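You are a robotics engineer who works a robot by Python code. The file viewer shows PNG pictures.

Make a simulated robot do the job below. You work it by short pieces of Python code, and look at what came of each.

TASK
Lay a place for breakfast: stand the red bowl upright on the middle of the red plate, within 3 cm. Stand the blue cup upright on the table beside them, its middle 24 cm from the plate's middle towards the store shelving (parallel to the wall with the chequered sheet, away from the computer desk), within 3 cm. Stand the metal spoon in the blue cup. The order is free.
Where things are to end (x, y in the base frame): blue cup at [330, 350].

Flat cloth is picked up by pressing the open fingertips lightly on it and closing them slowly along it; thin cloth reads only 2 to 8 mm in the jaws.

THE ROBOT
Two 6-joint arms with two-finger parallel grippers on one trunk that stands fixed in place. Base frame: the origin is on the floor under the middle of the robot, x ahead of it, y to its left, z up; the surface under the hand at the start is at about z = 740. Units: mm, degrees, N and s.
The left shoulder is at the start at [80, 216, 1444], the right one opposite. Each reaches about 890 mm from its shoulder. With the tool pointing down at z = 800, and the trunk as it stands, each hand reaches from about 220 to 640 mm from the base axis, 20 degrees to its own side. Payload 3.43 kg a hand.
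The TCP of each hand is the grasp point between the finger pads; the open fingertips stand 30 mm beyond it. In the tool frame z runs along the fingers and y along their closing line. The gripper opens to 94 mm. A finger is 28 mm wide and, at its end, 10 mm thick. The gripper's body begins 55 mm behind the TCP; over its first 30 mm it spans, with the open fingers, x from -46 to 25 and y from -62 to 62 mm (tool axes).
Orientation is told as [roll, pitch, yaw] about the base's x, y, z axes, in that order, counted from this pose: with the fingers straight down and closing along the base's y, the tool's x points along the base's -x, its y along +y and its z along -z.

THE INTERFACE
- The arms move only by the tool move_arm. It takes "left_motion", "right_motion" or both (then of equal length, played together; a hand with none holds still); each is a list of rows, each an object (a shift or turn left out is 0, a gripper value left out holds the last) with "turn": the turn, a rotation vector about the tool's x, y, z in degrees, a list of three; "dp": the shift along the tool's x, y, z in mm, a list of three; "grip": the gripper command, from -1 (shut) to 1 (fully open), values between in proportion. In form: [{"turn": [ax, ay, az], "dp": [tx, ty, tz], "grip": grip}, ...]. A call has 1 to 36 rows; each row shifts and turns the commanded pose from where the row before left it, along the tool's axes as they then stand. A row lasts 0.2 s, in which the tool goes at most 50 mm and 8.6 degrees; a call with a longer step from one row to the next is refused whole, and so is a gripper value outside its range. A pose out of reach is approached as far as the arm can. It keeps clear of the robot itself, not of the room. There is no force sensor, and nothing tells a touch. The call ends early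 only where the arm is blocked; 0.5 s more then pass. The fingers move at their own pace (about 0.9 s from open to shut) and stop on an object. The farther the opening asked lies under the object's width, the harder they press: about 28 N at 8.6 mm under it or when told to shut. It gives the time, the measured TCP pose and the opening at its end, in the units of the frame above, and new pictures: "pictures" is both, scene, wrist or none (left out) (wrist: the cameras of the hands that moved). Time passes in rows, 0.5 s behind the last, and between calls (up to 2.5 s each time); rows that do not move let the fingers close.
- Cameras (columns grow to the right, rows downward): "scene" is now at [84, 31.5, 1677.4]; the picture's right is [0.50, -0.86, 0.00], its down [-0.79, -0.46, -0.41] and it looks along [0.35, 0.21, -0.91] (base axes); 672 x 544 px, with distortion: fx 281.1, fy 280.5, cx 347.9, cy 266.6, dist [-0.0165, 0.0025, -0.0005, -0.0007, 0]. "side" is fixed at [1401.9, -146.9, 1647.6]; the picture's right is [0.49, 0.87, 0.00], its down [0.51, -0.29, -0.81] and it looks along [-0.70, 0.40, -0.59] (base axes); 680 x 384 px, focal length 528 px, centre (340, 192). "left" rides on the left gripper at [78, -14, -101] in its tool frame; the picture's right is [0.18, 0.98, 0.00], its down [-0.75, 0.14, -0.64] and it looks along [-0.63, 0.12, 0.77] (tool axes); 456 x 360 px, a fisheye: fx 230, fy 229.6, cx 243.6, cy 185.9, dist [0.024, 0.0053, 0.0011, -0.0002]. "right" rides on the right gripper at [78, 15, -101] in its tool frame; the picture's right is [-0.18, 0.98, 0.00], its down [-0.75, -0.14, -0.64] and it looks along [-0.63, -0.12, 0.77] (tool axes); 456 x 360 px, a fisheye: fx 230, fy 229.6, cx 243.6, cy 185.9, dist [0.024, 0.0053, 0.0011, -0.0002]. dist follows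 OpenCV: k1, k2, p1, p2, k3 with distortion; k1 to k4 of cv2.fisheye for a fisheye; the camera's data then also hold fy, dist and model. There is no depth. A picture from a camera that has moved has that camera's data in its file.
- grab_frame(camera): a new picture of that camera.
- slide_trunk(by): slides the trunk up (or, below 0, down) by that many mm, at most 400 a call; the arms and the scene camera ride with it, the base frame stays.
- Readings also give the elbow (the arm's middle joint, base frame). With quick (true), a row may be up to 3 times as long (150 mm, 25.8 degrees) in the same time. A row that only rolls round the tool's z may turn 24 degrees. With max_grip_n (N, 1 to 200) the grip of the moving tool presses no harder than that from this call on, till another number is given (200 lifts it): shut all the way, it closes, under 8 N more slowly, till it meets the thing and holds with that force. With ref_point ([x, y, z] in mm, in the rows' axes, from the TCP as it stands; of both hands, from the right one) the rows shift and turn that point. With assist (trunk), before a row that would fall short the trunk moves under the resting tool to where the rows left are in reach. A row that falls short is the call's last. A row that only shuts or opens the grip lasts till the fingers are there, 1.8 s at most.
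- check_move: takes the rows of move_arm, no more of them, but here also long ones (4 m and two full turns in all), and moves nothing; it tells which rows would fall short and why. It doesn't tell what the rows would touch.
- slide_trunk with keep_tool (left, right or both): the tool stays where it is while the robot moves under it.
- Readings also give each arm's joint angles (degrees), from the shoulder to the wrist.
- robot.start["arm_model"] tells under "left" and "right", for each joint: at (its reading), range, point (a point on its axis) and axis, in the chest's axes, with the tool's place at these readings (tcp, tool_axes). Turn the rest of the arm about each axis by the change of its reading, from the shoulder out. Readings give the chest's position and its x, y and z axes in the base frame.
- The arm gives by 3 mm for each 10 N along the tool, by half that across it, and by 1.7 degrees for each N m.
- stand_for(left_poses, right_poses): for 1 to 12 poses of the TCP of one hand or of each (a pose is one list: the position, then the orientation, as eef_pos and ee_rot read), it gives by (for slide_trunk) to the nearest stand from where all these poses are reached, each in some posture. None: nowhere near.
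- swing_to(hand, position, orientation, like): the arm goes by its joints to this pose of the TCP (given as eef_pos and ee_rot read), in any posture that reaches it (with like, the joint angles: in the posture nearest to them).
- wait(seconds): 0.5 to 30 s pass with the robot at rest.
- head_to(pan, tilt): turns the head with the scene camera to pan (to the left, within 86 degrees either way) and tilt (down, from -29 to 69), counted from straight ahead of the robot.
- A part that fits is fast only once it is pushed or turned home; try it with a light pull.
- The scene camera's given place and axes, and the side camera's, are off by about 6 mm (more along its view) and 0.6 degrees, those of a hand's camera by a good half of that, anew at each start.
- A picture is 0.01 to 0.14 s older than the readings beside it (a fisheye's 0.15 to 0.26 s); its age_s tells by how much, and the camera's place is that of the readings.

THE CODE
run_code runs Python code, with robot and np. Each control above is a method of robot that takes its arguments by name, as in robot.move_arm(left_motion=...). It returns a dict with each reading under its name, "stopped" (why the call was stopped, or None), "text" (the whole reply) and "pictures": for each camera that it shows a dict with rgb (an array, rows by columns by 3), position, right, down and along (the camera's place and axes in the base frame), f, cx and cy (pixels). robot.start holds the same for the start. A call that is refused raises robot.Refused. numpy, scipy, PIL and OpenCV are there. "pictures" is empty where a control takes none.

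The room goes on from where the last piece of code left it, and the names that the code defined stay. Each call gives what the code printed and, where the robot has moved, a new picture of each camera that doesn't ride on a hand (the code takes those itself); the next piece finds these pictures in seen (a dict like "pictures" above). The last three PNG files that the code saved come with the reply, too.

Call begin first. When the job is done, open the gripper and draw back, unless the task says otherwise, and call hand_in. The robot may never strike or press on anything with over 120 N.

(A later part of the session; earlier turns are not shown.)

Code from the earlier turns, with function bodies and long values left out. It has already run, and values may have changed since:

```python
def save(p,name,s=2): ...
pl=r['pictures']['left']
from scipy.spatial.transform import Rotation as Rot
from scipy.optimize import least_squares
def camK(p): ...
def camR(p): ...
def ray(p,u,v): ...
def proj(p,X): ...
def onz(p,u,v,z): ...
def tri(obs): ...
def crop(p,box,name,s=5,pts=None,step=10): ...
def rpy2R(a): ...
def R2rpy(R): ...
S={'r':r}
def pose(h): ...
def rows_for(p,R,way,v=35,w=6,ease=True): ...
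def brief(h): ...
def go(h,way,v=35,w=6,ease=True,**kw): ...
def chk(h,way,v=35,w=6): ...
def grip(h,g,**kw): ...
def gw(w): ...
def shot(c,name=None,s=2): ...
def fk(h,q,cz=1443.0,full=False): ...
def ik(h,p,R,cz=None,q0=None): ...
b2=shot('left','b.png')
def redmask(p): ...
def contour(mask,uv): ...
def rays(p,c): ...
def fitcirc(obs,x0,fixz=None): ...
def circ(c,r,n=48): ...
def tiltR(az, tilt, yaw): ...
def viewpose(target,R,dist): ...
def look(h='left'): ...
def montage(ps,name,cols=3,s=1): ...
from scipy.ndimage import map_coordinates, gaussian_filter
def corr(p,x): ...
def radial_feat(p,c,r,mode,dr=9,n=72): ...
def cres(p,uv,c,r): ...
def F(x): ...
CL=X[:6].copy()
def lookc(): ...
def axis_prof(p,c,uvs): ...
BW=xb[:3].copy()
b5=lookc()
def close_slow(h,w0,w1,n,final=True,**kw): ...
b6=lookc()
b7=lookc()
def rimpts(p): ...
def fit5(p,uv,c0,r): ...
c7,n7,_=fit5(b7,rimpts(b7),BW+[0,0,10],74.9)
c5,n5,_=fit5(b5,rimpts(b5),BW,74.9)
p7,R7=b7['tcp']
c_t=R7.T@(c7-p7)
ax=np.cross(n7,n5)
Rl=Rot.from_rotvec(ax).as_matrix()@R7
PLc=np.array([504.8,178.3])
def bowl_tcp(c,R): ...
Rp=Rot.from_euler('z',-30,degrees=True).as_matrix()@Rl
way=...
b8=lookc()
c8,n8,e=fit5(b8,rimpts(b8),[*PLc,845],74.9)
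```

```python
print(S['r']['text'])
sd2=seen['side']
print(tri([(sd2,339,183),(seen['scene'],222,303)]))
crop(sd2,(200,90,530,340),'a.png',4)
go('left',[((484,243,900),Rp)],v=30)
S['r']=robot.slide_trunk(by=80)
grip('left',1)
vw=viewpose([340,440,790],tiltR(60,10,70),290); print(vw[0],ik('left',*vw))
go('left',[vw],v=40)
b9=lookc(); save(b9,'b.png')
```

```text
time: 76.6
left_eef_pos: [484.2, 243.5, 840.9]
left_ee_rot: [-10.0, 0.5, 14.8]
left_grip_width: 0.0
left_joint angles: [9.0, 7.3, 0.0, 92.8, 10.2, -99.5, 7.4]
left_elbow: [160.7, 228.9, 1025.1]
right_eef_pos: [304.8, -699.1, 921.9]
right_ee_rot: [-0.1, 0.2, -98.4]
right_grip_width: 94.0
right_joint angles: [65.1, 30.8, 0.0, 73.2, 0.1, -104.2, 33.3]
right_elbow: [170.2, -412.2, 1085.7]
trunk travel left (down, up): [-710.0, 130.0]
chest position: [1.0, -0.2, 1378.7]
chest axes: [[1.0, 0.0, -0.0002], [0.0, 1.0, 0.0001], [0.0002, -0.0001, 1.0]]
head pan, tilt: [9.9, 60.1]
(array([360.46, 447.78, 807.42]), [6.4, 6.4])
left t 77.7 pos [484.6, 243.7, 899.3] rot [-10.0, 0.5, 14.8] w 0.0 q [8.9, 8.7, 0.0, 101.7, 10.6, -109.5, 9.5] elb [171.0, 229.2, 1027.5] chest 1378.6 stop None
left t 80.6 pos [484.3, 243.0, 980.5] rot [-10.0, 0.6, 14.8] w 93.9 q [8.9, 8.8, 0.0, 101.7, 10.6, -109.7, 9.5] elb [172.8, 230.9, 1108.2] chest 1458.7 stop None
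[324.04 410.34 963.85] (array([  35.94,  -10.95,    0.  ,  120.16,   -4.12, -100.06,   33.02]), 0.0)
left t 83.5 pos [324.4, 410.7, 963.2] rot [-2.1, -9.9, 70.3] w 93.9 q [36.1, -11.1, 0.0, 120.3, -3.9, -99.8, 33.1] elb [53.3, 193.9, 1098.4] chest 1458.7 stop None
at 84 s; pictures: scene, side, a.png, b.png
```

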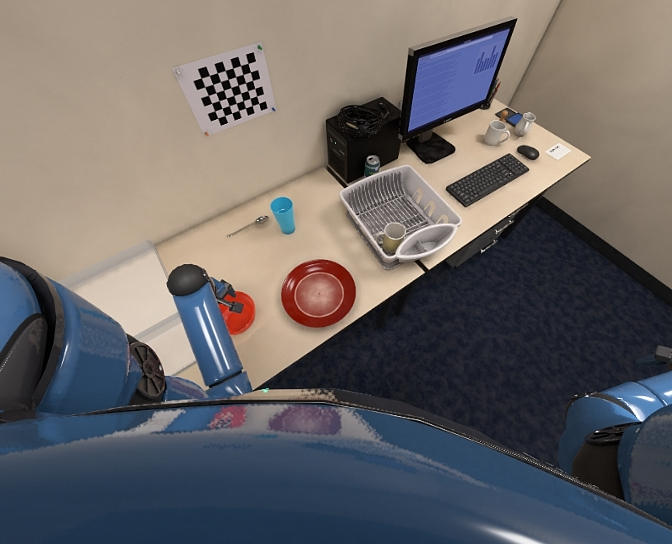

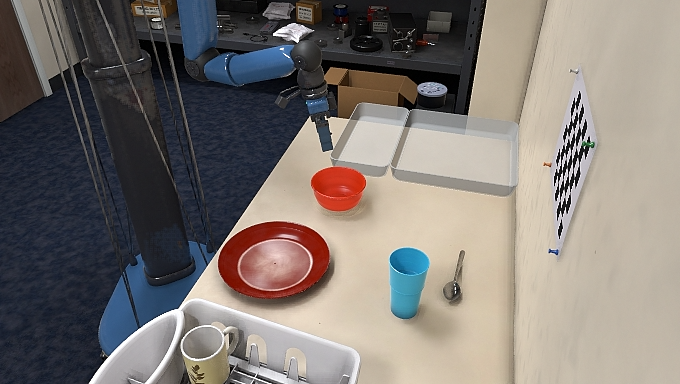

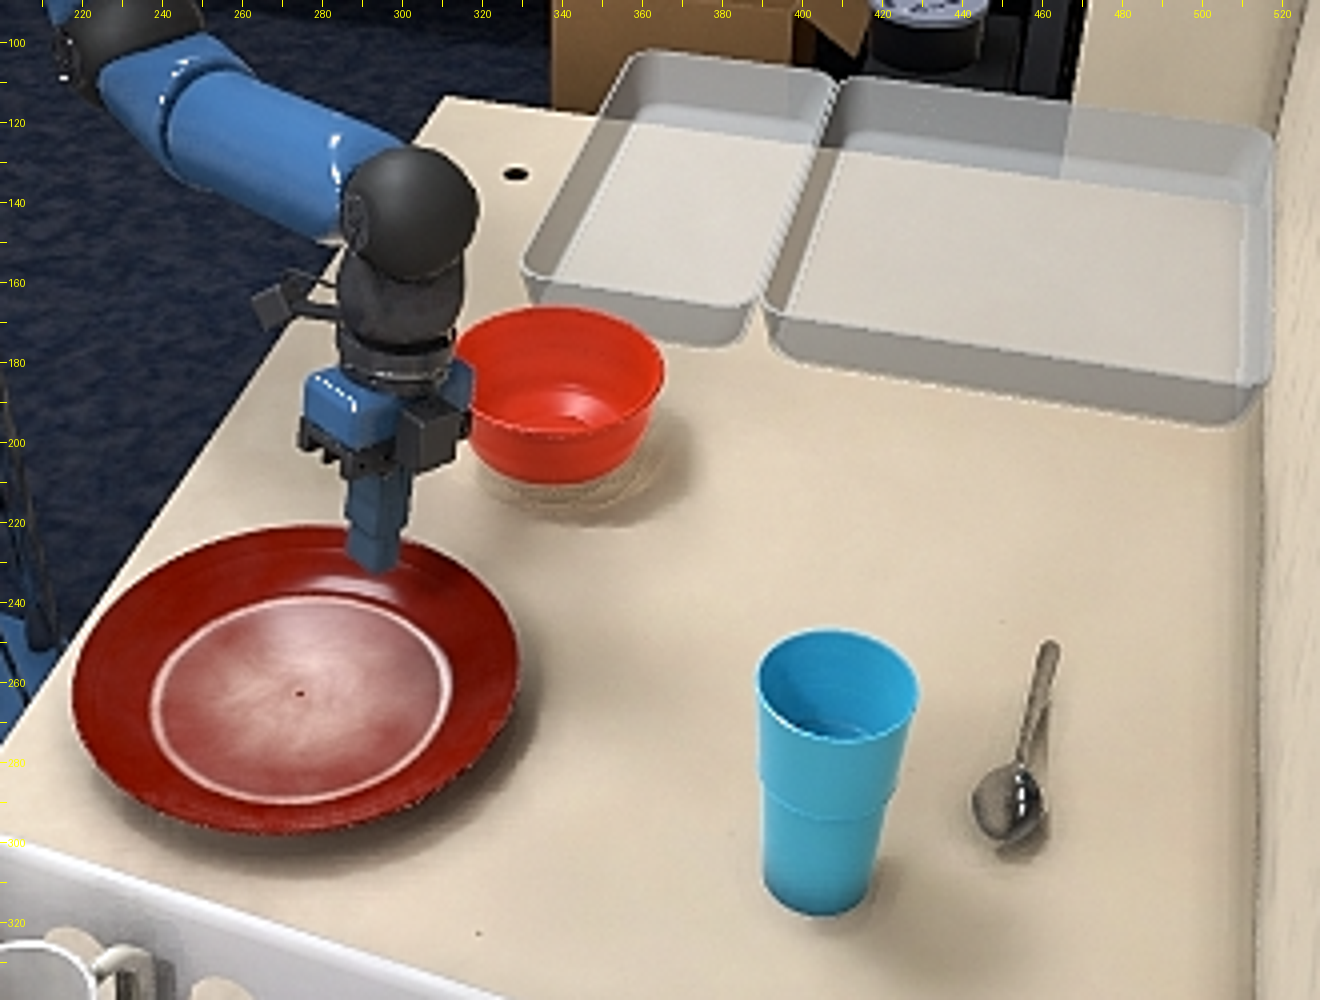

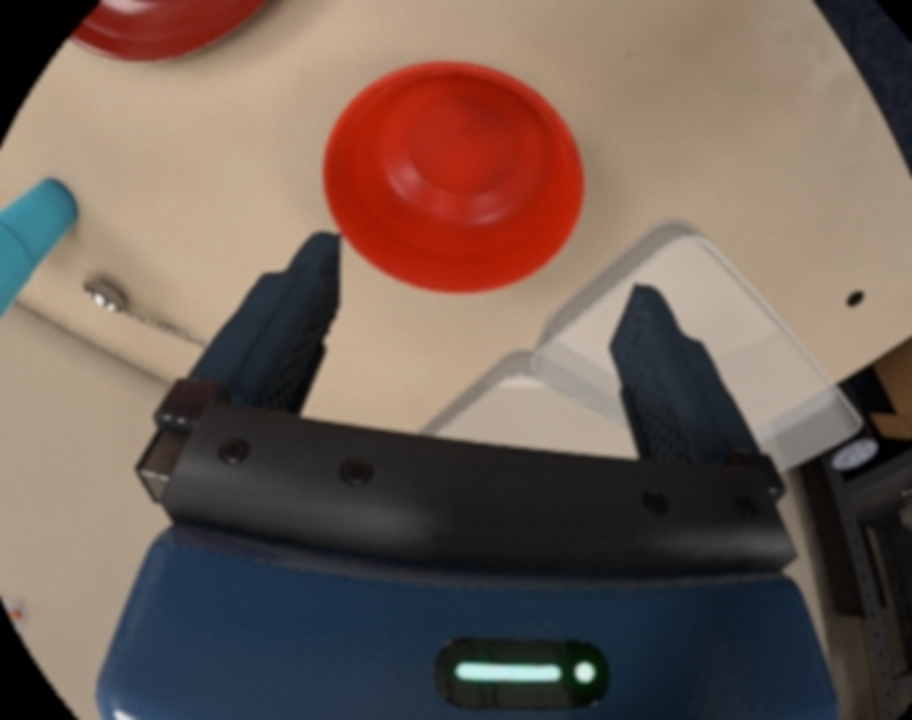

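```python
c=contour(redmask(b9),(226,88)); c9,n9,e=fit5(b9,c,[360,440,812],74.9); print(c9,np.degrees(n9[:2]),e)
print(fitcirc([(b9,c)],[360,440,812,75],812))
print('hole',tri([(corr(pl,CL),157.5,4.5),(corr(b2,CL),385.5,2.5),(b9,427.3,149)]))
BW2=np.array([c9[0],c9[1],812.])
az=110; ua=np.array([np.cos(np.radians(az)),np.sin(np.radians(az)),0])
Rb=tiltR(az-180,10,az-90); gb=np.array([BW2[0],BW2[1],800])+69.5*ua
way=[(gb-Rb[:,2]*120,Rb),(gb-Rb[:,2]*70,Rb),(gb,Rb)]
for w_ in way: print(w_[0],ik('left',*w_))
chk('left',way)
go('left',way[:1],v=35,w=7); grip('left',gw(40)); go('left',way[1:2],v=20)
b10=lookc(); c10,n10,e=fit5(b10,rimpts(b10),BW2,74.9); print(c10,np.degrees(n10[:2]),e)
crop(b10,(60,0,360,240),'a.png',3,pts=np.r_[circ(BW2,74.7),[gb]])
```

```text
[361.31 440.08 806.55] [0.06 0.44] 0.3726835458592838
(array([359.99, 437.28, 811.88,  73.04]), np.float64(0.20472271410876694))
hole (array([  4.67, 604.02, 737.12]), [0.5, 0.4, 0.2])
[330.41 524.97 918.18] (array([  55.2 ,    9.81,    0.  ,   88.96,    8.43, -104.44,  -33.5 ]), 0.0)
[333.38 516.81 868.94] (array([ 54.22,   9.3 ,   0.  ,  80.77,   8.3 , -95.7 , -33.8 ]), 0.0)
[337.54 505.39 800.  ] (array([ 52.8 ,  10.96,   0.  ,  65.87,   8.47, -82.38, -34.33]), 0.0)
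every row is in reach
left t 86.3 pos [330.0, 524.0, 918.0] rot [-10.2, -0.2, 20.0] w 93.9 q [55.3, 9.6, 0.0, 89.4, 8.6, -104.7, -33.6] elb [135.6, 297.3, 1106.3] chest 1458.7 stop None
left t 87.5 pos [330.5, 523.9, 918.5] rot [-10.1, -0.2, 20.0] w 40.2 q [55.3, 9.6, 0.0, 89.5, 8.6, -104.8, -33.5] elb [134.1, 294.5, 1107.5] chest 1458.7 stop None
left t 88.9 pos [332.6, 516.9, 867.9] rot [-9.7, 0.0, 20.0] w 40.2 q [54.3, 9.0, 0.0, 81.2, 8.1, -95.7, -33.9] elb [133.8, 294.7, 1105.4] chest 1458.7 stop None
[361.77 438.16 809.67] [-1.55 -0.8 ] 0.33921999718663576
at 89 s; pictures: scene, side, a.png
```

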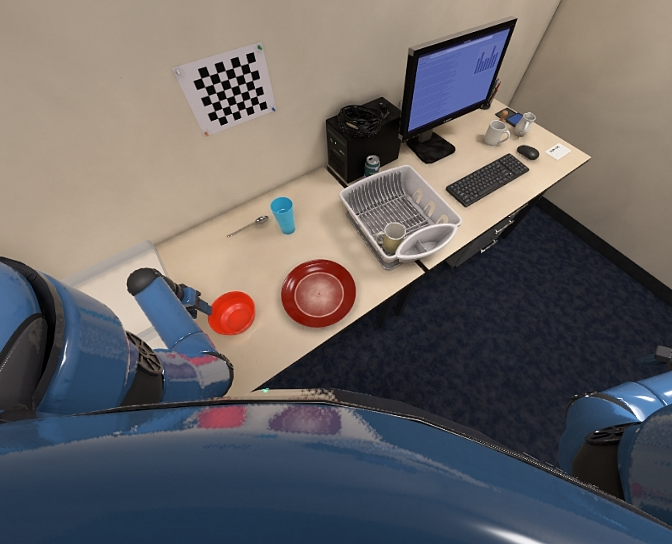

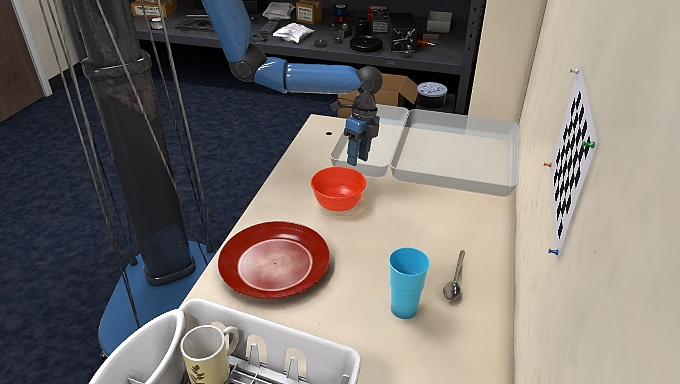

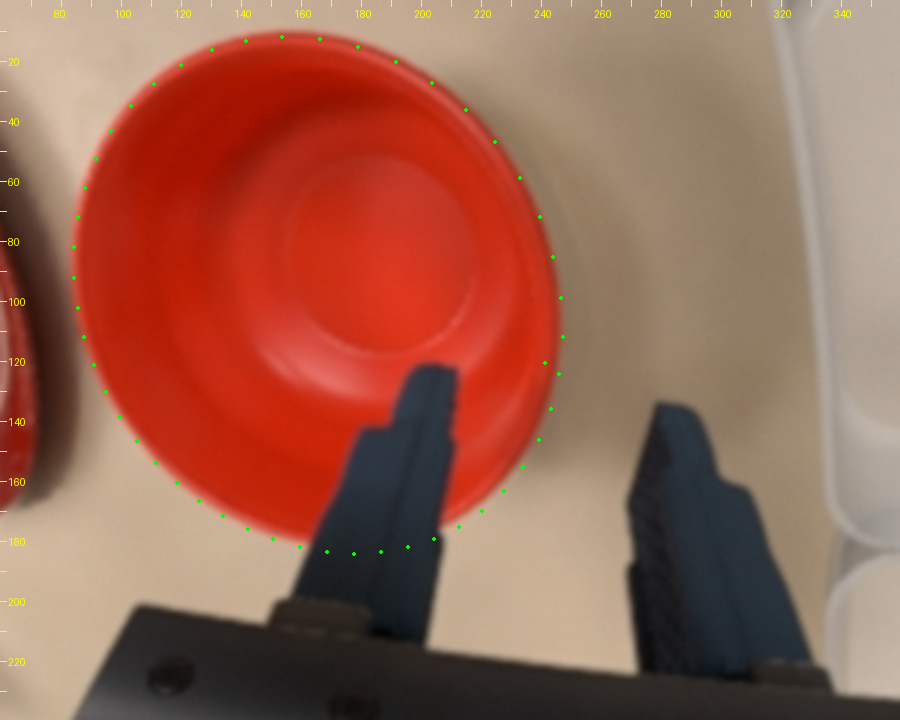

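```python
BW2=np.array([361,438.5,810.5]); gb=np.array([BW2[0],BW2[1],798])+69*ua
go('left',[(gb,Rb)],v=14)
b11=lookc()
close_slow('left',40,8,5); grip('left',-1)
b12=lookc(); pg,Rg=pose('left')
go('left',[(pg+[0,0,15],Rg)],v=6)
b13=lookc(); S['r']=robot.wait(seconds=6); b14=lookc(); brief('left')
for p in (b11,b12,b13,b14):
    c,n,e=fit5(p,rimpts(p),BW2,74.9); print(c,np.degrees(n[:2]),e,p['tcp'][1].T@(c-p['tcp'][0]))
montage([b11,b12,b13,b14],'a.png',2)
```

```text
left t 91.3 pos [336.5, 503.6, 797.6] rot [-10.2, 0.1, 20.1] w 40.2 q [52.8, 11.0, 0.0, 65.6, 8.6, -82.3, -34.4] elb [141.4, 297.5, 1106.5] chest 1458.7 stop None
left t 99.4 pos [337.2, 504.0, 798.0] rot [-10.6, 0.1, 20.0] w 6.9 q [52.9, 10.9, 0.0, 65.7, 8.8, -82.6, -34.5] elb [143.4, 299.7, 1106.5] chest 1458.7 stop None
left t 99.7 pos [337.2, 504.1, 797.9] rot [-10.6, 0.1, 20.0] w 6.9 q [52.9, 10.9, 0.0, 65.7, 8.8, -82.6, -34.5] elb [144.5, 300.6, 1107.8] chest 1458.7 stop None
left t 101.6 pos [336.7, 503.6, 813.7] rot [-10.0, 0.1, 20.0] w 6.9 q [52.8, 9.9, 0.0, 69.8, 8.5, -85.4, -33.8] elb [140.2, 294.8, 1108.7] chest 1458.7 stop None
left t 108.6 pos [336.7, 503.5, 813.6] rot [-10.0, 0.1, 20.0] w 6.9 q [52.8, 9.9, 0.0, 69.8, 8.5, -85.4, -33.9] elb [140.2, 294.8, 1108.7] chest 1458.7 stop None
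[329.76 487.13 810.71] [-47.25  32.41] 2.85755404449116 [ 12.04 -15.3  -10.25]
[326.9  490.24 815.83] [-47.23  32.44] 2.784777390874358 [ 14.45 -12.62 -15.75]
[326.72 489.93 827.77] [-47.39  32.21] 3.0380380794821296 [ 14.05 -11.66 -12.31]
[326.69 490.12 827.95] [-47.34  32.28] 3.0086828260810914 [ 14.01 -11.49 -12.52]
at 109 s; pictures: scene, side, a.png
```

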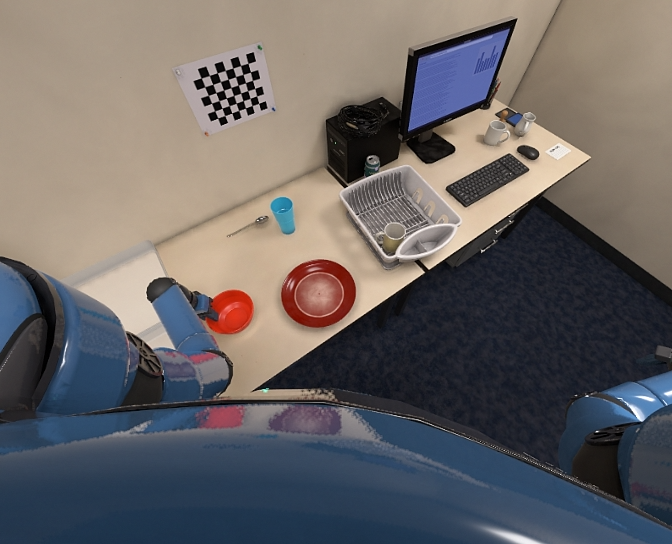

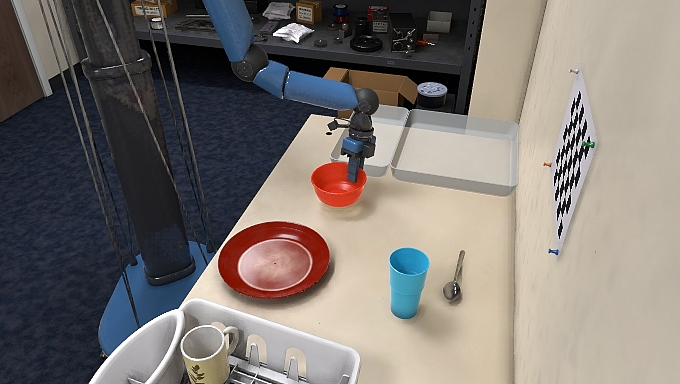

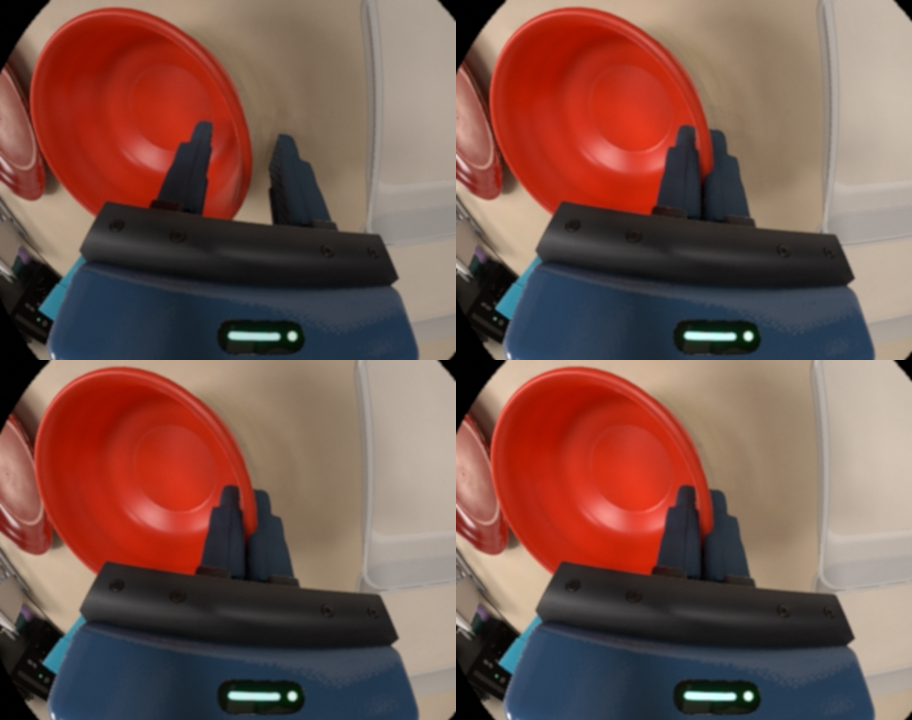

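```python
def rimpts2(p):
    c=contour(redmask(p),(150,100))
    return c[(((c[:,1]<118)&((c[:,0]>33)|(c[:,1]<0))&(c[:,1]<95))|((c[:,0]>200)&(c[:,1]<120))|((c[:,0]>56)&(c[:,0]<92)&(c[:,1]>160)))&(c[:,1]<200)]
for p in (b11,b12,b13,b14):
    c,n,e=fit5(p,rimpts2(p),BW2,74.9); print(c,np.degrees(n[:2]),e,p['tcp'][1].T@(c-p['tcp'][0]))
print(np.abs(b13['rgb'].astype(float)-b14['rgb'])[10:200,40:250].mean())
```

```text
[362.65 437.47 803.15] [-1.23  2.14] 0.3905512477262135 [ -1.79 -70.99   7.43]
[360.74 437.74 803.99] [-1.65  2.6 ] 0.4933107330330279 [  0.59 -70.31   7.06]
[361.23 436.91 814.57] [-1.45  3.21] 0.5216407767036992 [ -0.28 -70.06  11.37]
[361.13 436.99 814.68] [-1.5   2.98] 0.5109879909726642 [ -0.21 -69.97  11.24]
7.910317460317461
at 109 s; pictures: none, as the robot has not moved
```

```python
def basis(n):
    a=np.cross(n,[0,1,0]); a/=np.linalg.norm(a); return a,np.cross(n,a)
def rim_grad(p,c,n,r,dr=8):
    a=p['rgb'].astype(float); g=(a[...,0]-a[...,1])/(a[...,0]+20); e1,e2=basis(n); out=[]
    for t in np.linspace(0,2*np.pi,120,endpoint=False):
        rs=np.linspace(r-dr,r+dr,65); uv=proj(p,np.array(c)+rs[:,None]*(np.cos(t)*e1+np.sin(t)*e2))
        if uv.min()<1: continue
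        m=uv[32]
        if not(m[1]<118 or (m[0]<95 and m[1]<195)): continue
        v=map_coordinates(g,[uv[:,1],uv[:,0]],order=1); rr=map_coordinates(a[...,0],[uv[:,1],uv[:,0]],order=1)
        if rr.min()<60 or v[0]-v[-1]<.25: continue
        i=np.argmin(np.gradient(gaussian_filter(v,2)))
        if 2<i<62: out.append(uv[i])
    return np.array(out)
def fitb(p,c0):
    n=np.array([0,0,1.]); c=np.array(c0,float)
    for _ in range(2): uv=rim_grad(p,c,n,74.9); c,n,e=fit5(p,uv,c,74.9)
    print(c,np.degrees(n[:2]),round(e,2),len(uv),p['tcp'][1].T@(c-p['tcp'][0])); return c,n
fitb(b5,BW); fitb(b10,BW2); fitb(b11,BW2); fitb(b12,BW2); fitb(b13,BW2+[0,0,15]); c14,n14=fitb(b14,BW2+[0,0,15])
crop(b11,(0,0,300,240),'a.png',3,pts=circ(BW2,74.9)); crop(b14,(0,0,300,240),'b.png',3,pts=circ(BW2+b14['tcp'][0]-b11['tcp'][0],74.9))
```

```text
[216.66 627.02 815.96] [0.75 0.77] 0.45 55 [  0.12 -65.79   6.03]
[360.94 438.14 809.35] [-1.1  0.8] 0.33 60 [  0.37 -72.52  71.99]
[363.83 434.88 796.8 ] [-2.35  9.43] 1.55 51 [ -2.02 -72.66  14.19]
[362.   434.83 796.76] [-3.39 10.27] 1.4 51 [  0.38 -72.09  14.76]
[359.54 439.6  819.54] [-0.55  1.11] 1.73 45 [  0.41 -67.85   5.93]
[360.54 437.81 814.95] [-0.73  4.3 ] 2.07 40 [  0.07 -69.06  10.81]
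at 109 s; pictures: a.png, b.png
```

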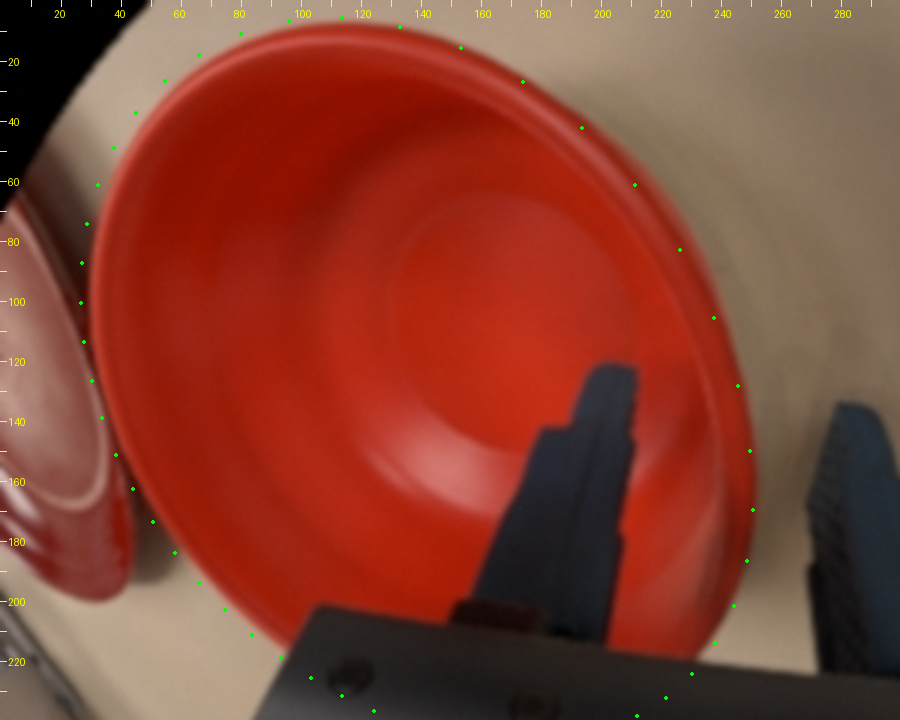

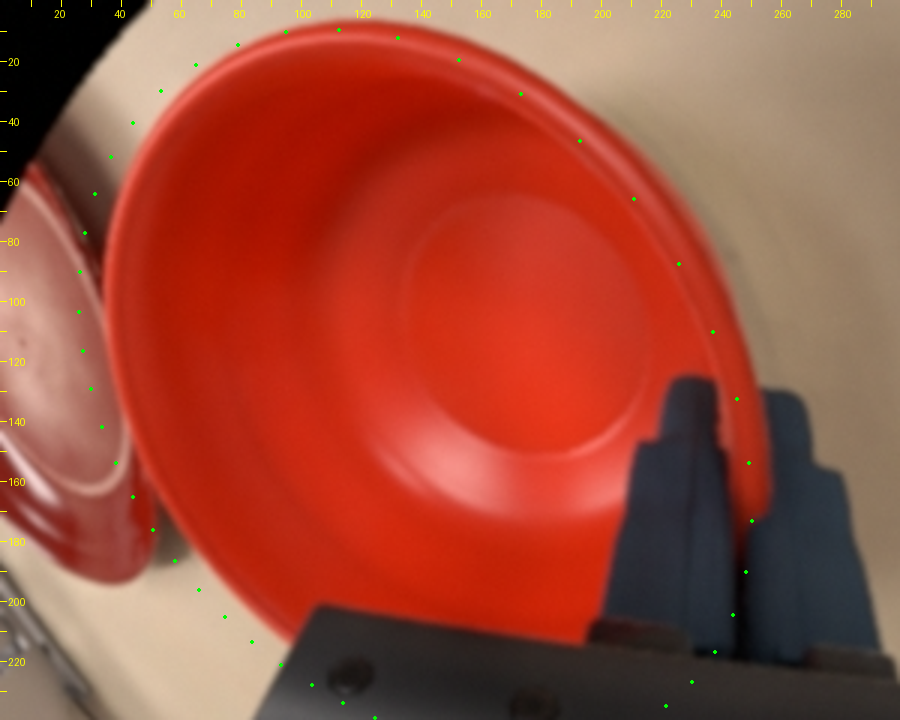

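```python
p0,Rh=pose('left')
off=np.array([360.3,439.5])-np.array([337.2,504.0])
tgt=np.r_[PLc-off,838]
print(tgt,ik('left',tgt,Rh))
go('left',[(np.r_[p0[:2],838],Rh)],v=8)
pa=pose('left')[0]
for t in (1/3,2/3,1):
    r=go('left',[(pa+(tgt-pa)*t,Rh)],v=13)
    if r['left_grip_width']<5 or r['stopped']: print('CHANGE'); break
b15=lookc()
crop(b15,(0,0,456,260),'a.png',3,pts=np.r_[circ([*PLc,764.8],132.4)])
```

```text
[481.7 242.8 838. ] (array([  8.88,   7.09,   0.  ,  78.  ,   9.91, -83.35,  10.13]), 0.0)
left t 110.0 pos [336.4, 503.9, 837.5] rot [-10.0, 0.1, 20.0] w 6.9 q [52.8, 8.8, 0.0, 76.0, 8.5, -90.4, -33.1] elb [136.9, 290.7, 1104.5] chest 1458.7 stop None
left t 112.2 pos [386.1, 416.8, 837.6] rot [-10.0, 0.1, 20.0] w 6.9 q [38.8, 4.0, 0.0, 82.0, 9.6, -89.3, -19.1] elb [126.6, 254.8, 1097.1] chest 1458.7 stop None
left t 114.5 pos [434.4, 329.8, 838.2] rot [-10.0, 0.1, 20.0] w 6.9 q [23.5, 3.3, 0.0, 82.9, 10.1, -86.9, -4.1] elb [134.2, 240.7, 1098.7] chest 1458.7 stop None
left t 116.9 pos [481.2, 242.4, 837.2] rot [-10.0, 0.1, 20.0] w 6.9 q [9.0, 6.9, 0.0, 78.4, 10.0, -83.6, 10.0] elb [160.9, 225.4, 1104.9] chest 1458.7 stop None
at 117 s; pictures: scene, side, a.png
```

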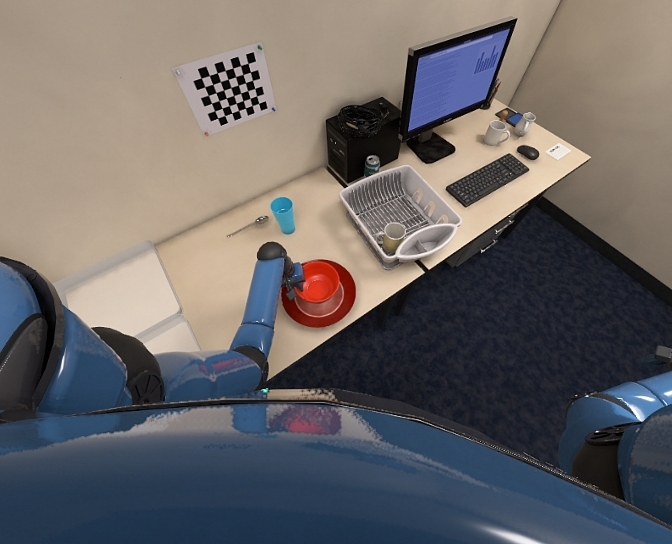

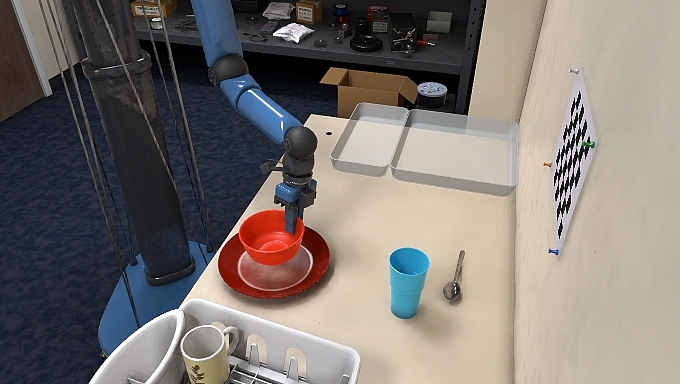

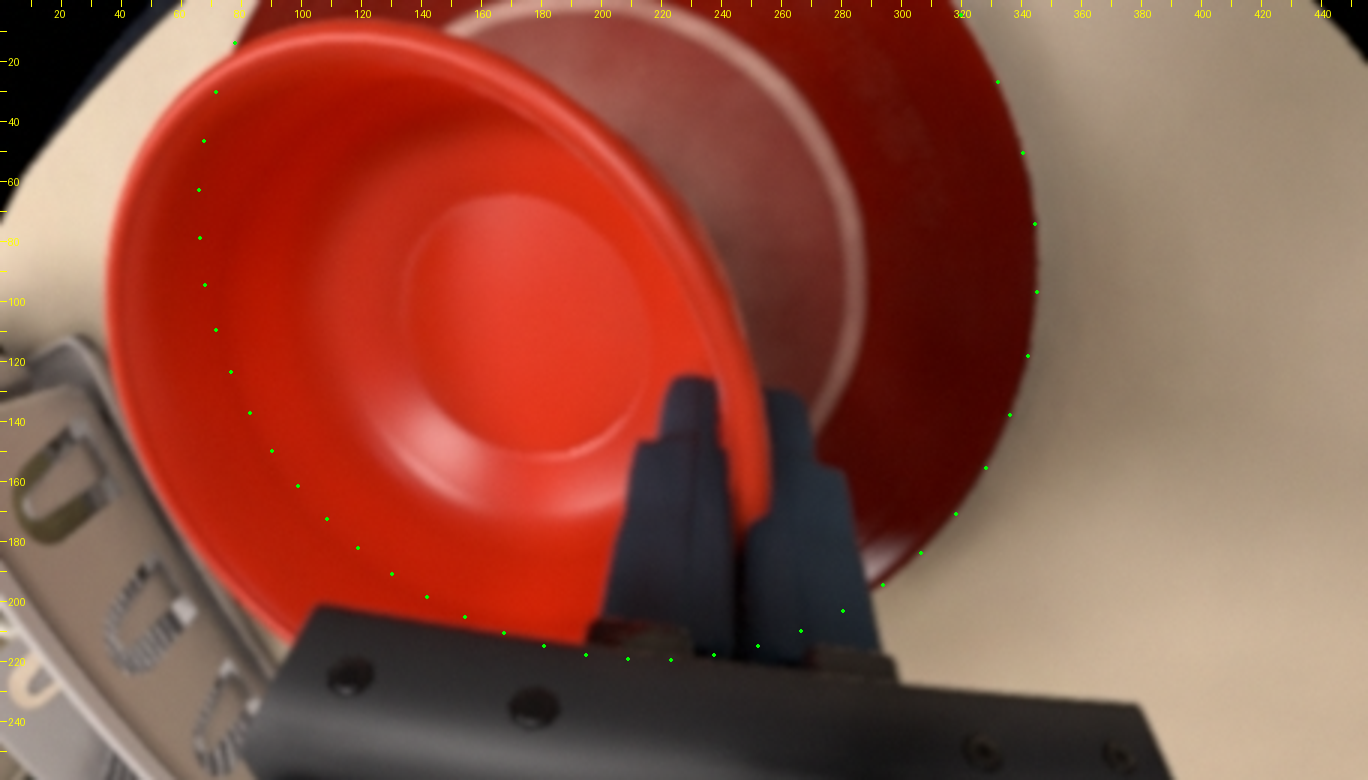

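```python
go('left',[(np.r_[tgt[:2],809],Rh)],v=8)
go('left',[(np.r_[tgt[:2],802],Rh)],v=3)
b16=lookc()
S['r']=robot.move_arm(left_motion=[{'grip':gw(12)},{'grip':gw(24)},{'grip':gw(38)}]); brief('left')
b17=lookc()
p,R=pose('left')
go('left',[(p-R[:,2]*70,R)],v=15)
go('left',[viewpose([*PLc,790],rpy2R([0,0,20]),270)],v=30)
b18=lookc()
montage([b15,b16,b17,b18],'a.png',2)
crop(b18,(100,0,400,220),'b.png',3,pts=np.r_[circ([*PLc,764.8],132.4),circ([*PLc,815],74.7)])
```

```text
left t 118.8 pos [482.2, 242.6, 810.5] rot [-10.0, 0.1, 20.0] w 6.9 q [9.0, 8.3, 0.0, 71.3, 10.2, -78.0, 9.0] elb [166.9, 230.1, 1106.0] chest 1458.7 stop None
left t 120.0 pos [482.2, 243.3, 802.5] rot [-10.4, 0.1, 20.1] w 6.9 q [9.2, 8.7, 0.0, 69.5, 10.6, -76.6, 8.4] elb [171.8, 229.5, 1105.3] chest 1458.7 stop None
left t 122.0 pos [481.7, 243.4, 802.1] rot [-10.3, 0.1, 20.1] w 37.7 q [9.2, 8.6, 0.0, 69.4, 10.4, -76.4, 8.4] elb [169.1, 229.3, 1103.8] chest 1458.7 stop None
left t 124.2 pos [478.2, 256.1, 870.5] rot [-10.3, 0.1, 20.1] w 37.7 q [11.0, 5.9, 0.0, 85.5, 10.2, -89.9, 9.1] elb [153.6, 231.1, 1101.8] chest 1458.7 stop None
left t 125.9 pos [506.1, 178.3, 949.0] rot [0.3, 0.1, 20.2] w 37.7 q [-5.0, 11.9, 0.0, 92.2, -0.2, -104.3, 25.1] elb [189.9, 202.2, 1110.7] chest 1458.7 stop None
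at 126 s; pictures: scene, side, a.png, b.png
```

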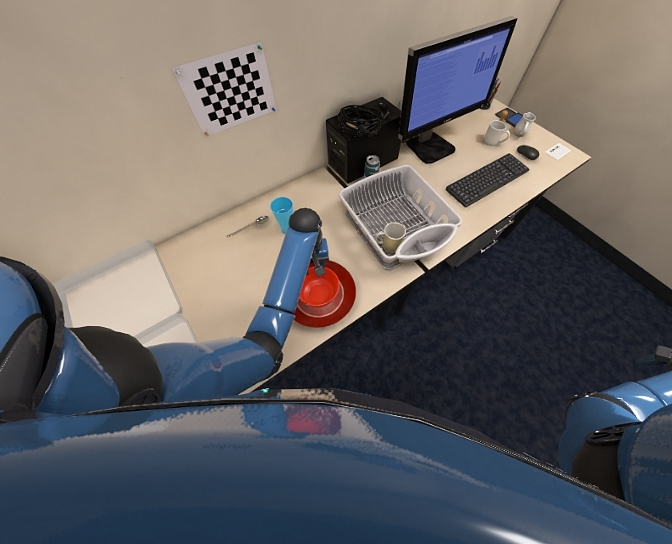

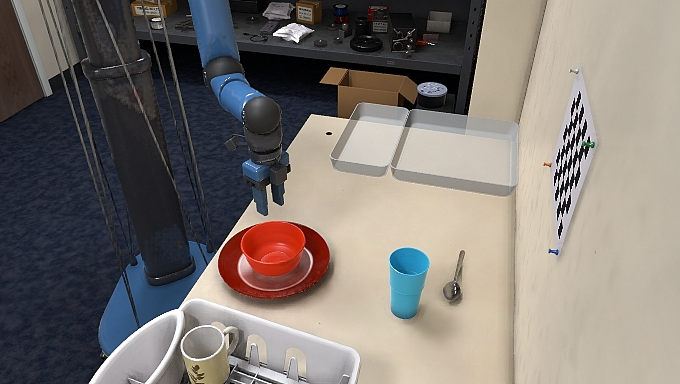

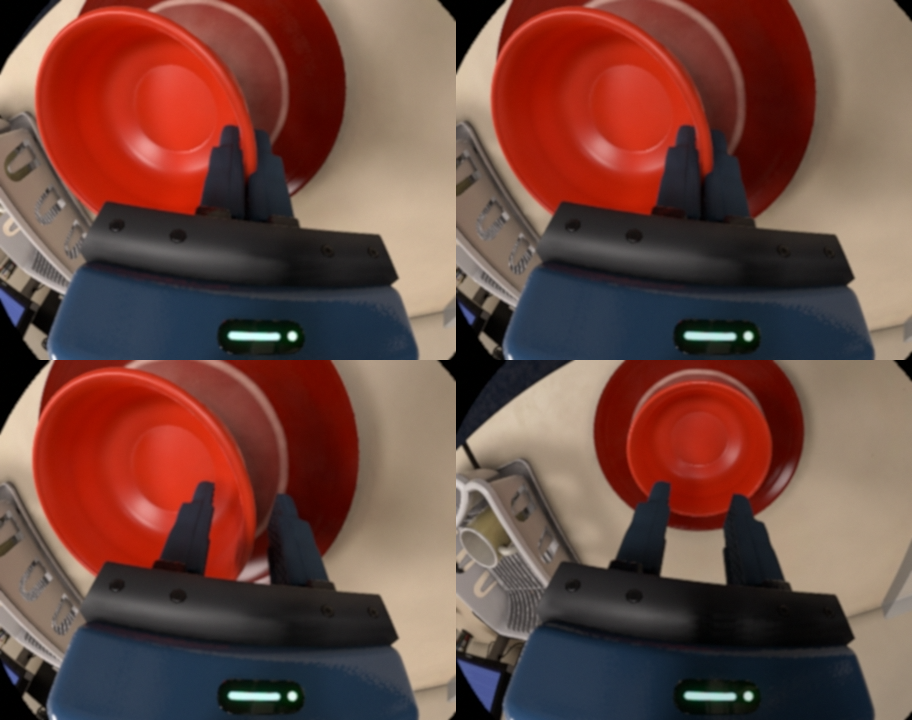

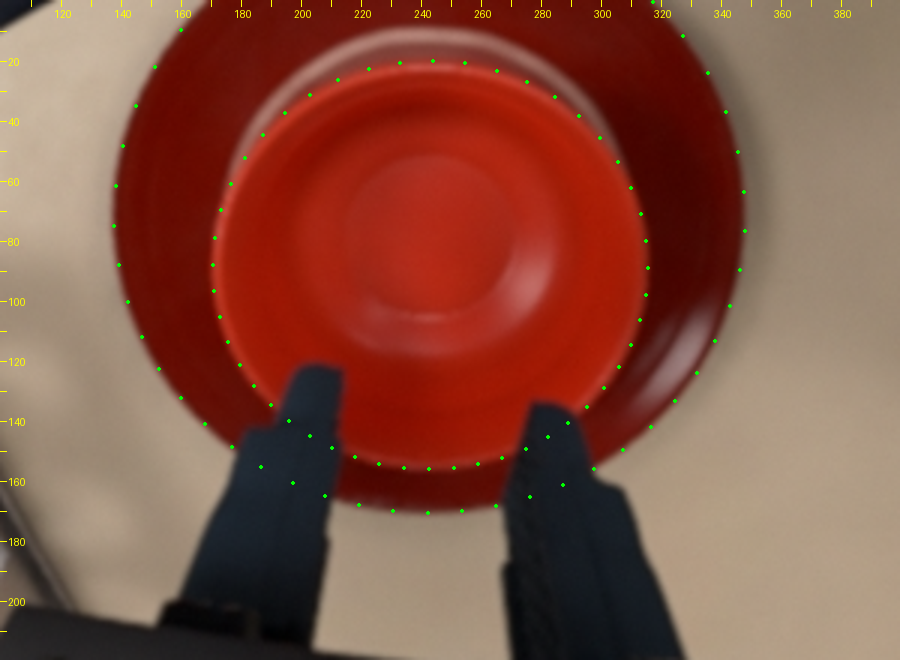

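```python
grip('left',1)
CU=np.array([780,377,820.]); SP=np.array([750,550,745.])
vs=[viewpose(CU,tiltR(35,35,35),300),viewpose(CU,tiltR(-10,40,-10),300),viewpose(SP,tiltR(20,35,20),330),viewpose(SP,tiltR(30,25,70),350),viewpose(CU+[0,0,40],tiltR(13,30,100),270)]
for p,R in vs: print(p,R2rpy(R),ik('left',p,R),ik('left',p,R,cz=1340))
```

```text
left t 127.5 pos [506.3, 178.2, 947.6] rot [0.3, 0.1, 20.1] w 93.9 q [-5.0, 12.1, 0.0, 92.1, -0.2, -104.3, 25.1] elb [189.9, 202.2, 1110.7] chest 1458.7 stop None
[688.91 312.02 969.51] [  0. -35.  35.] (array([  3.25,  26.35,   0.  ,  67.92, -19.46, -64.83,  35.43]), 0.0) (array([  3.26,  29.08,   0.  ,  85.02, -17.66, -83.65,  28.9 ]), 0.0)
[657.23 397.65 959.19] [ -0. -40. -10.] (array([ 24.62,  22.59,   0.  ,  70.03,  24.83, -60.45, -40.72]), 0.0) (array([ 24.62,  24.76,   0.  ,  88.13,  21.84, -79.11, -32.2 ]), 0.0)
[623.75 501.41 913.26] [ -0. -35.  20.] (array([ 29.56,  24.68,   0.  ,  60.42,   7.08, -50.7 , -12.34]), 0.0) (array([ 29.56,  24.39,   0.  ,  82.27,   5.75, -72.14,  -9.62]), 0.0)
[661.67 481.17 952.11] [-16.69 -18.89  72.79] (array([ 23.7 ,  34.7 ,   0.  ,  53.99,  -2.95, -63.87,  47.02]), 0.0) (array([ 23.7 ,  35.69,   0.  ,  73.66,  -2.66, -84.5 ,  45.97]), 0.0)
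[702.19 361.62 996.53] [-29.97  -1.5  100.4 ] (array([ 13.26,  30.74,   0.  ,  67.26,   0.15, -68.02,  86.72]), 0.0) (array([ 13.26,  34.7 ,   0.  ,  82.19,   0.14, -86.9 ,  86.77]), 0.0)
at 128 s; pictures: scene, side
```

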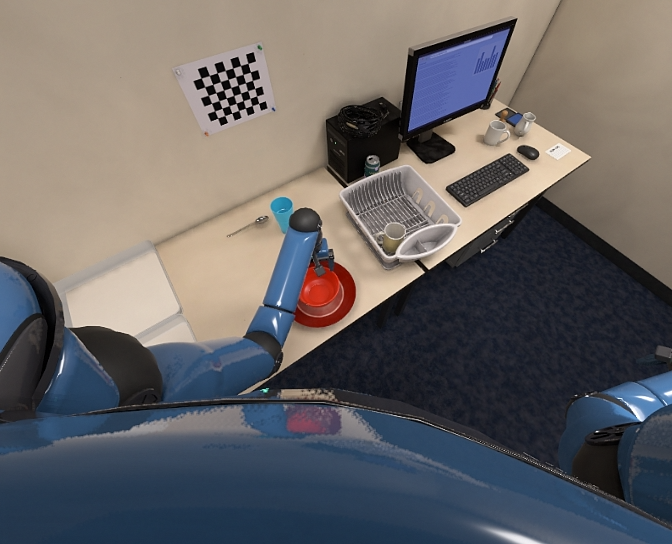

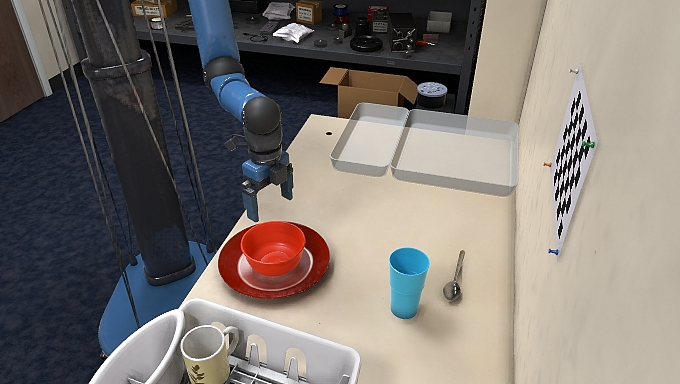

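```python
vs.append((np.array([745,372,1010.]),tiltR(13,22,165)))
print(ik('left',*vs[-1],q0=[13,30,0,60,0,-70,150]))
UV=[]
for vw in vs:
    r=go('left',[vw],v=35,w=7)
    if r['stopped']: break
    UV.append(lookc())
montage(UV,'a.png')
```

```text
(array([ 13.28,  46.64,   0.  ,  43.36,   0.12, -68.  , 151.7 ]), 0.0)
left t 129.7 pos [689.8, 313.1, 968.1] rot [0.2, -34.7, 34.6] w 93.9 q [3.4, 26.6, 0.0, 67.8, -19.1, -65.0, 34.8] elb [275.5, 225.1, 1150.8] chest 1458.7 stop None
left t 132.2 pos [657.9, 396.0, 960.3] rot [0.0, -40.5, -9.4] w 93.9 q [24.5, 22.0, 0.0, 71.2, 24.8, -60.3, -40.0] elb [234.2, 286.0, 1134.2] chest 1458.7 stop None
left t 134.6 pos [622.8, 500.7, 913.2] rot [0.3, -34.9, 19.5] w 93.9 q [29.6, 24.6, 0.0, 60.7, 7.0, -51.1, -12.6] elb [239.8, 305.3, 1144.8] chest 1458.7 stop None
left t 137.4 pos [662.1, 482.7, 951.8] rot [-16.6, -19.0, 72.9] w 93.9 q [23.8, 35.0, 0.0, 53.7, -3.0, -63.8, 47.0] elb [297.6, 312.8, 1183.0] chest 1458.7 stop None
left t 139.6 pos [703.7, 361.7, 997.9] rot [-29.6, -1.4, 100.6] w 93.9 q [13.3, 31.1, 0.0, 67.1, 0.1, -68.7, 86.9] elb [292.5, 269.9, 1165.9] chest 1458.7 stop None
left t 142.9 pos [742.3, 373.0, 1009.1] rot [-10.6, 19.3, 163.4] w 93.9 q [13.4, 46.1, 0.0, 44.4, 0.2, -68.5, 151.7] elb [359.0, 279.8, 1234.0] chest 1458.7 stop None
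at 143 s; pictures: scene, side, a.png
```

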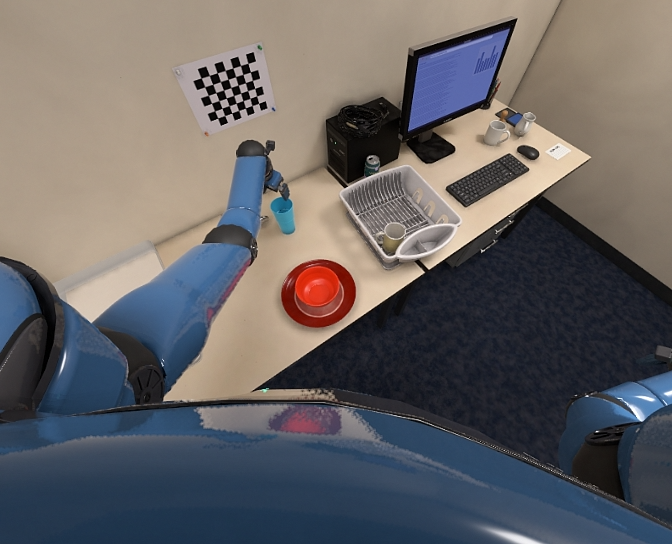

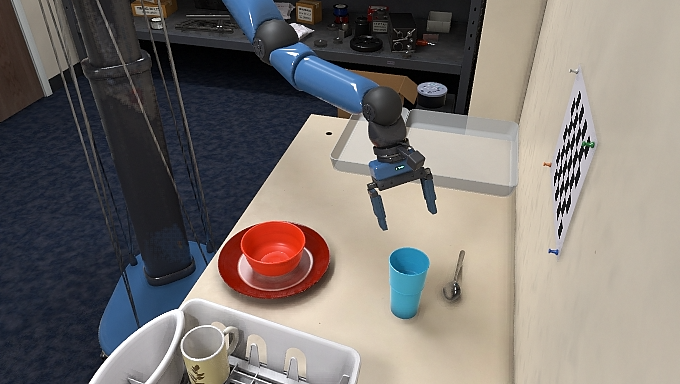

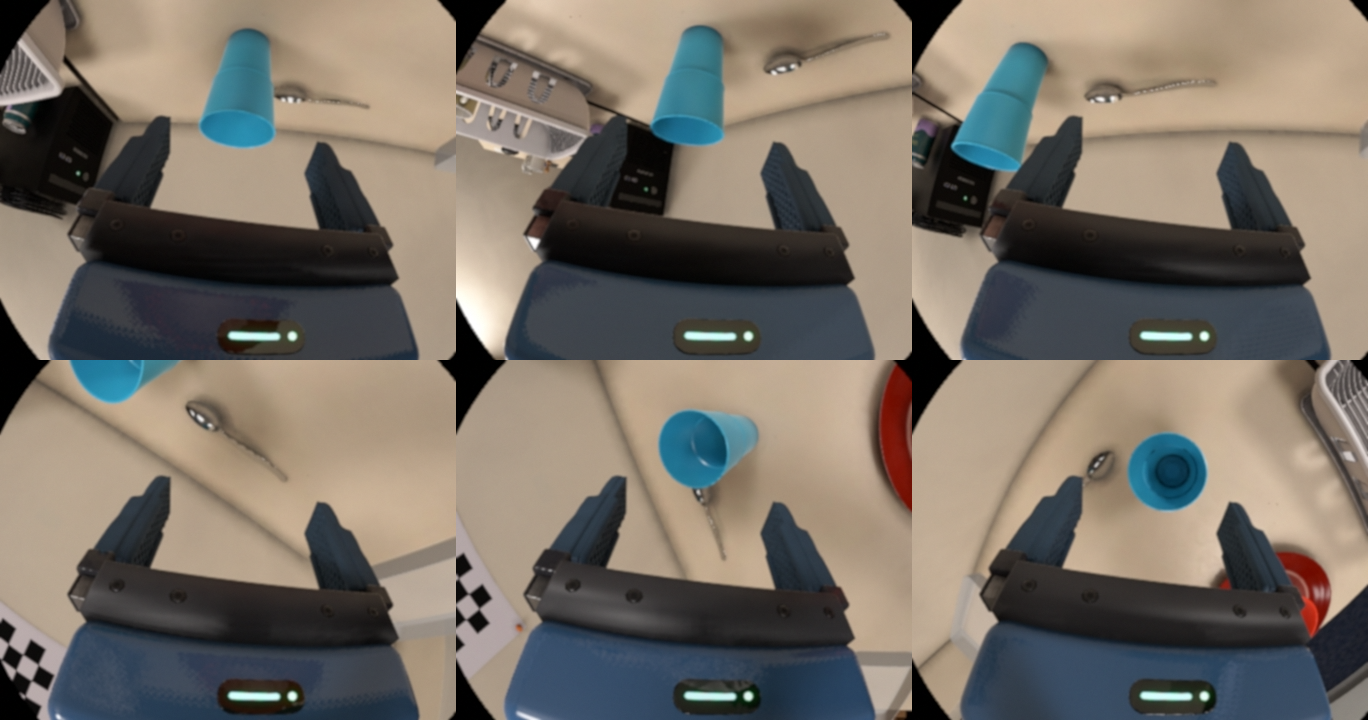

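```python
def bluemask(p):
    a=p['rgb'].astype(float); return ((a[...,2]>a[...,0]+35)&(a[...,1]>a[...,0]+25)&(a[...,2]>70)).astype(np.uint8)
cs=[contour(bluemask(UV[5]),(255,110))]
o=[(UV[5],cs[0])]
c=contour(bluemask(UV[0]),(240,100)); o.append((UV[0],c[c[:,1]>131]))
c=contour(bluemask(UV[1]),(235,100)); o.append((UV[1],c[c[:,1]>131]))
c=contour(bluemask(UV[4]),(235,90)); o.append((UV[4],c[c[:,0]<235]))
c=contour(bluemask(UV[2]),(80,130)); o.append((UV[2],c[c[:,1]>152+(c[:,0]-42)*.2]))
xc,e=fitcirc(o,[780,377,885,40]); print(xc,e)
# profile
for p,uv in ((UV[0],(240,100)),(UV[1],(235,100)),(UV[2],(80,130))):
    c=contour(bluemask(p),uv); o_=np.array(p['position']); d=rays(p,c)
    t=(d[:,:2]@(xc[:2]-o_[:2]))/(d[:,:2]**2).sum(1); Xp=o_+d*t[:,None]; r_=np.linalg.norm(Xp[:,:2]-xc[:2],axis=1)
    sg=np.sign(np.cross(d[:,:2],Xp[:,:2]-xc[:2]))
    print([(z,[round(float(r_[(abs(Xp[:,2]-z)<4)&(sg==s_)].mean()),1) for s_ in (-1,1)]) for z in range(750,880,15)])
crop(UV[5],(150,55,310,165),'a.png',6)
crop(UV[1],(290,10,450,100),'b.png',8)
crop(UV[3],(170,25,310,135),'c.png',8)
```

```text
[776.38 372.29 885.8   40.37] 1.5339204626816163
[(750, [27.3, 26.7]), (765, [28.6, 28.7]), (780, [29.1, 29.3]), (795, [30.2, 29.9]), (810, [32.3, 32.3]), (825, [34.5, 34.9]), (840, [35.1, 35.5]), (855, [36.3, 36.2]), (870, [37.7, 38.0])]
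[(750, [27.2, 26.7]), (765, [28.2, 27.8]), (780, [29.4, 29.0]), (795, [30.3, 30.1]), (810, [31.7, 31.6]), (825, [34.7, 34.5]), (840, [35.4, 34.9]), (855, [36.8, 36.1]), (870, [37.9, 36.3])]
[(750, [25.4, 29.2]), (765, [26.7, 30.5]), (780, [27.7, 31.8]), (795, [28.6, 32.5]), (810, [29.5, 33.3]), (825, [33.0, 36.0]), (840, [33.9, 37.0]), (855, [35.7, 38.6]), (870, [38.5, 39.6])]
at 143 s; pictures: a.png, b.png, c.png
```

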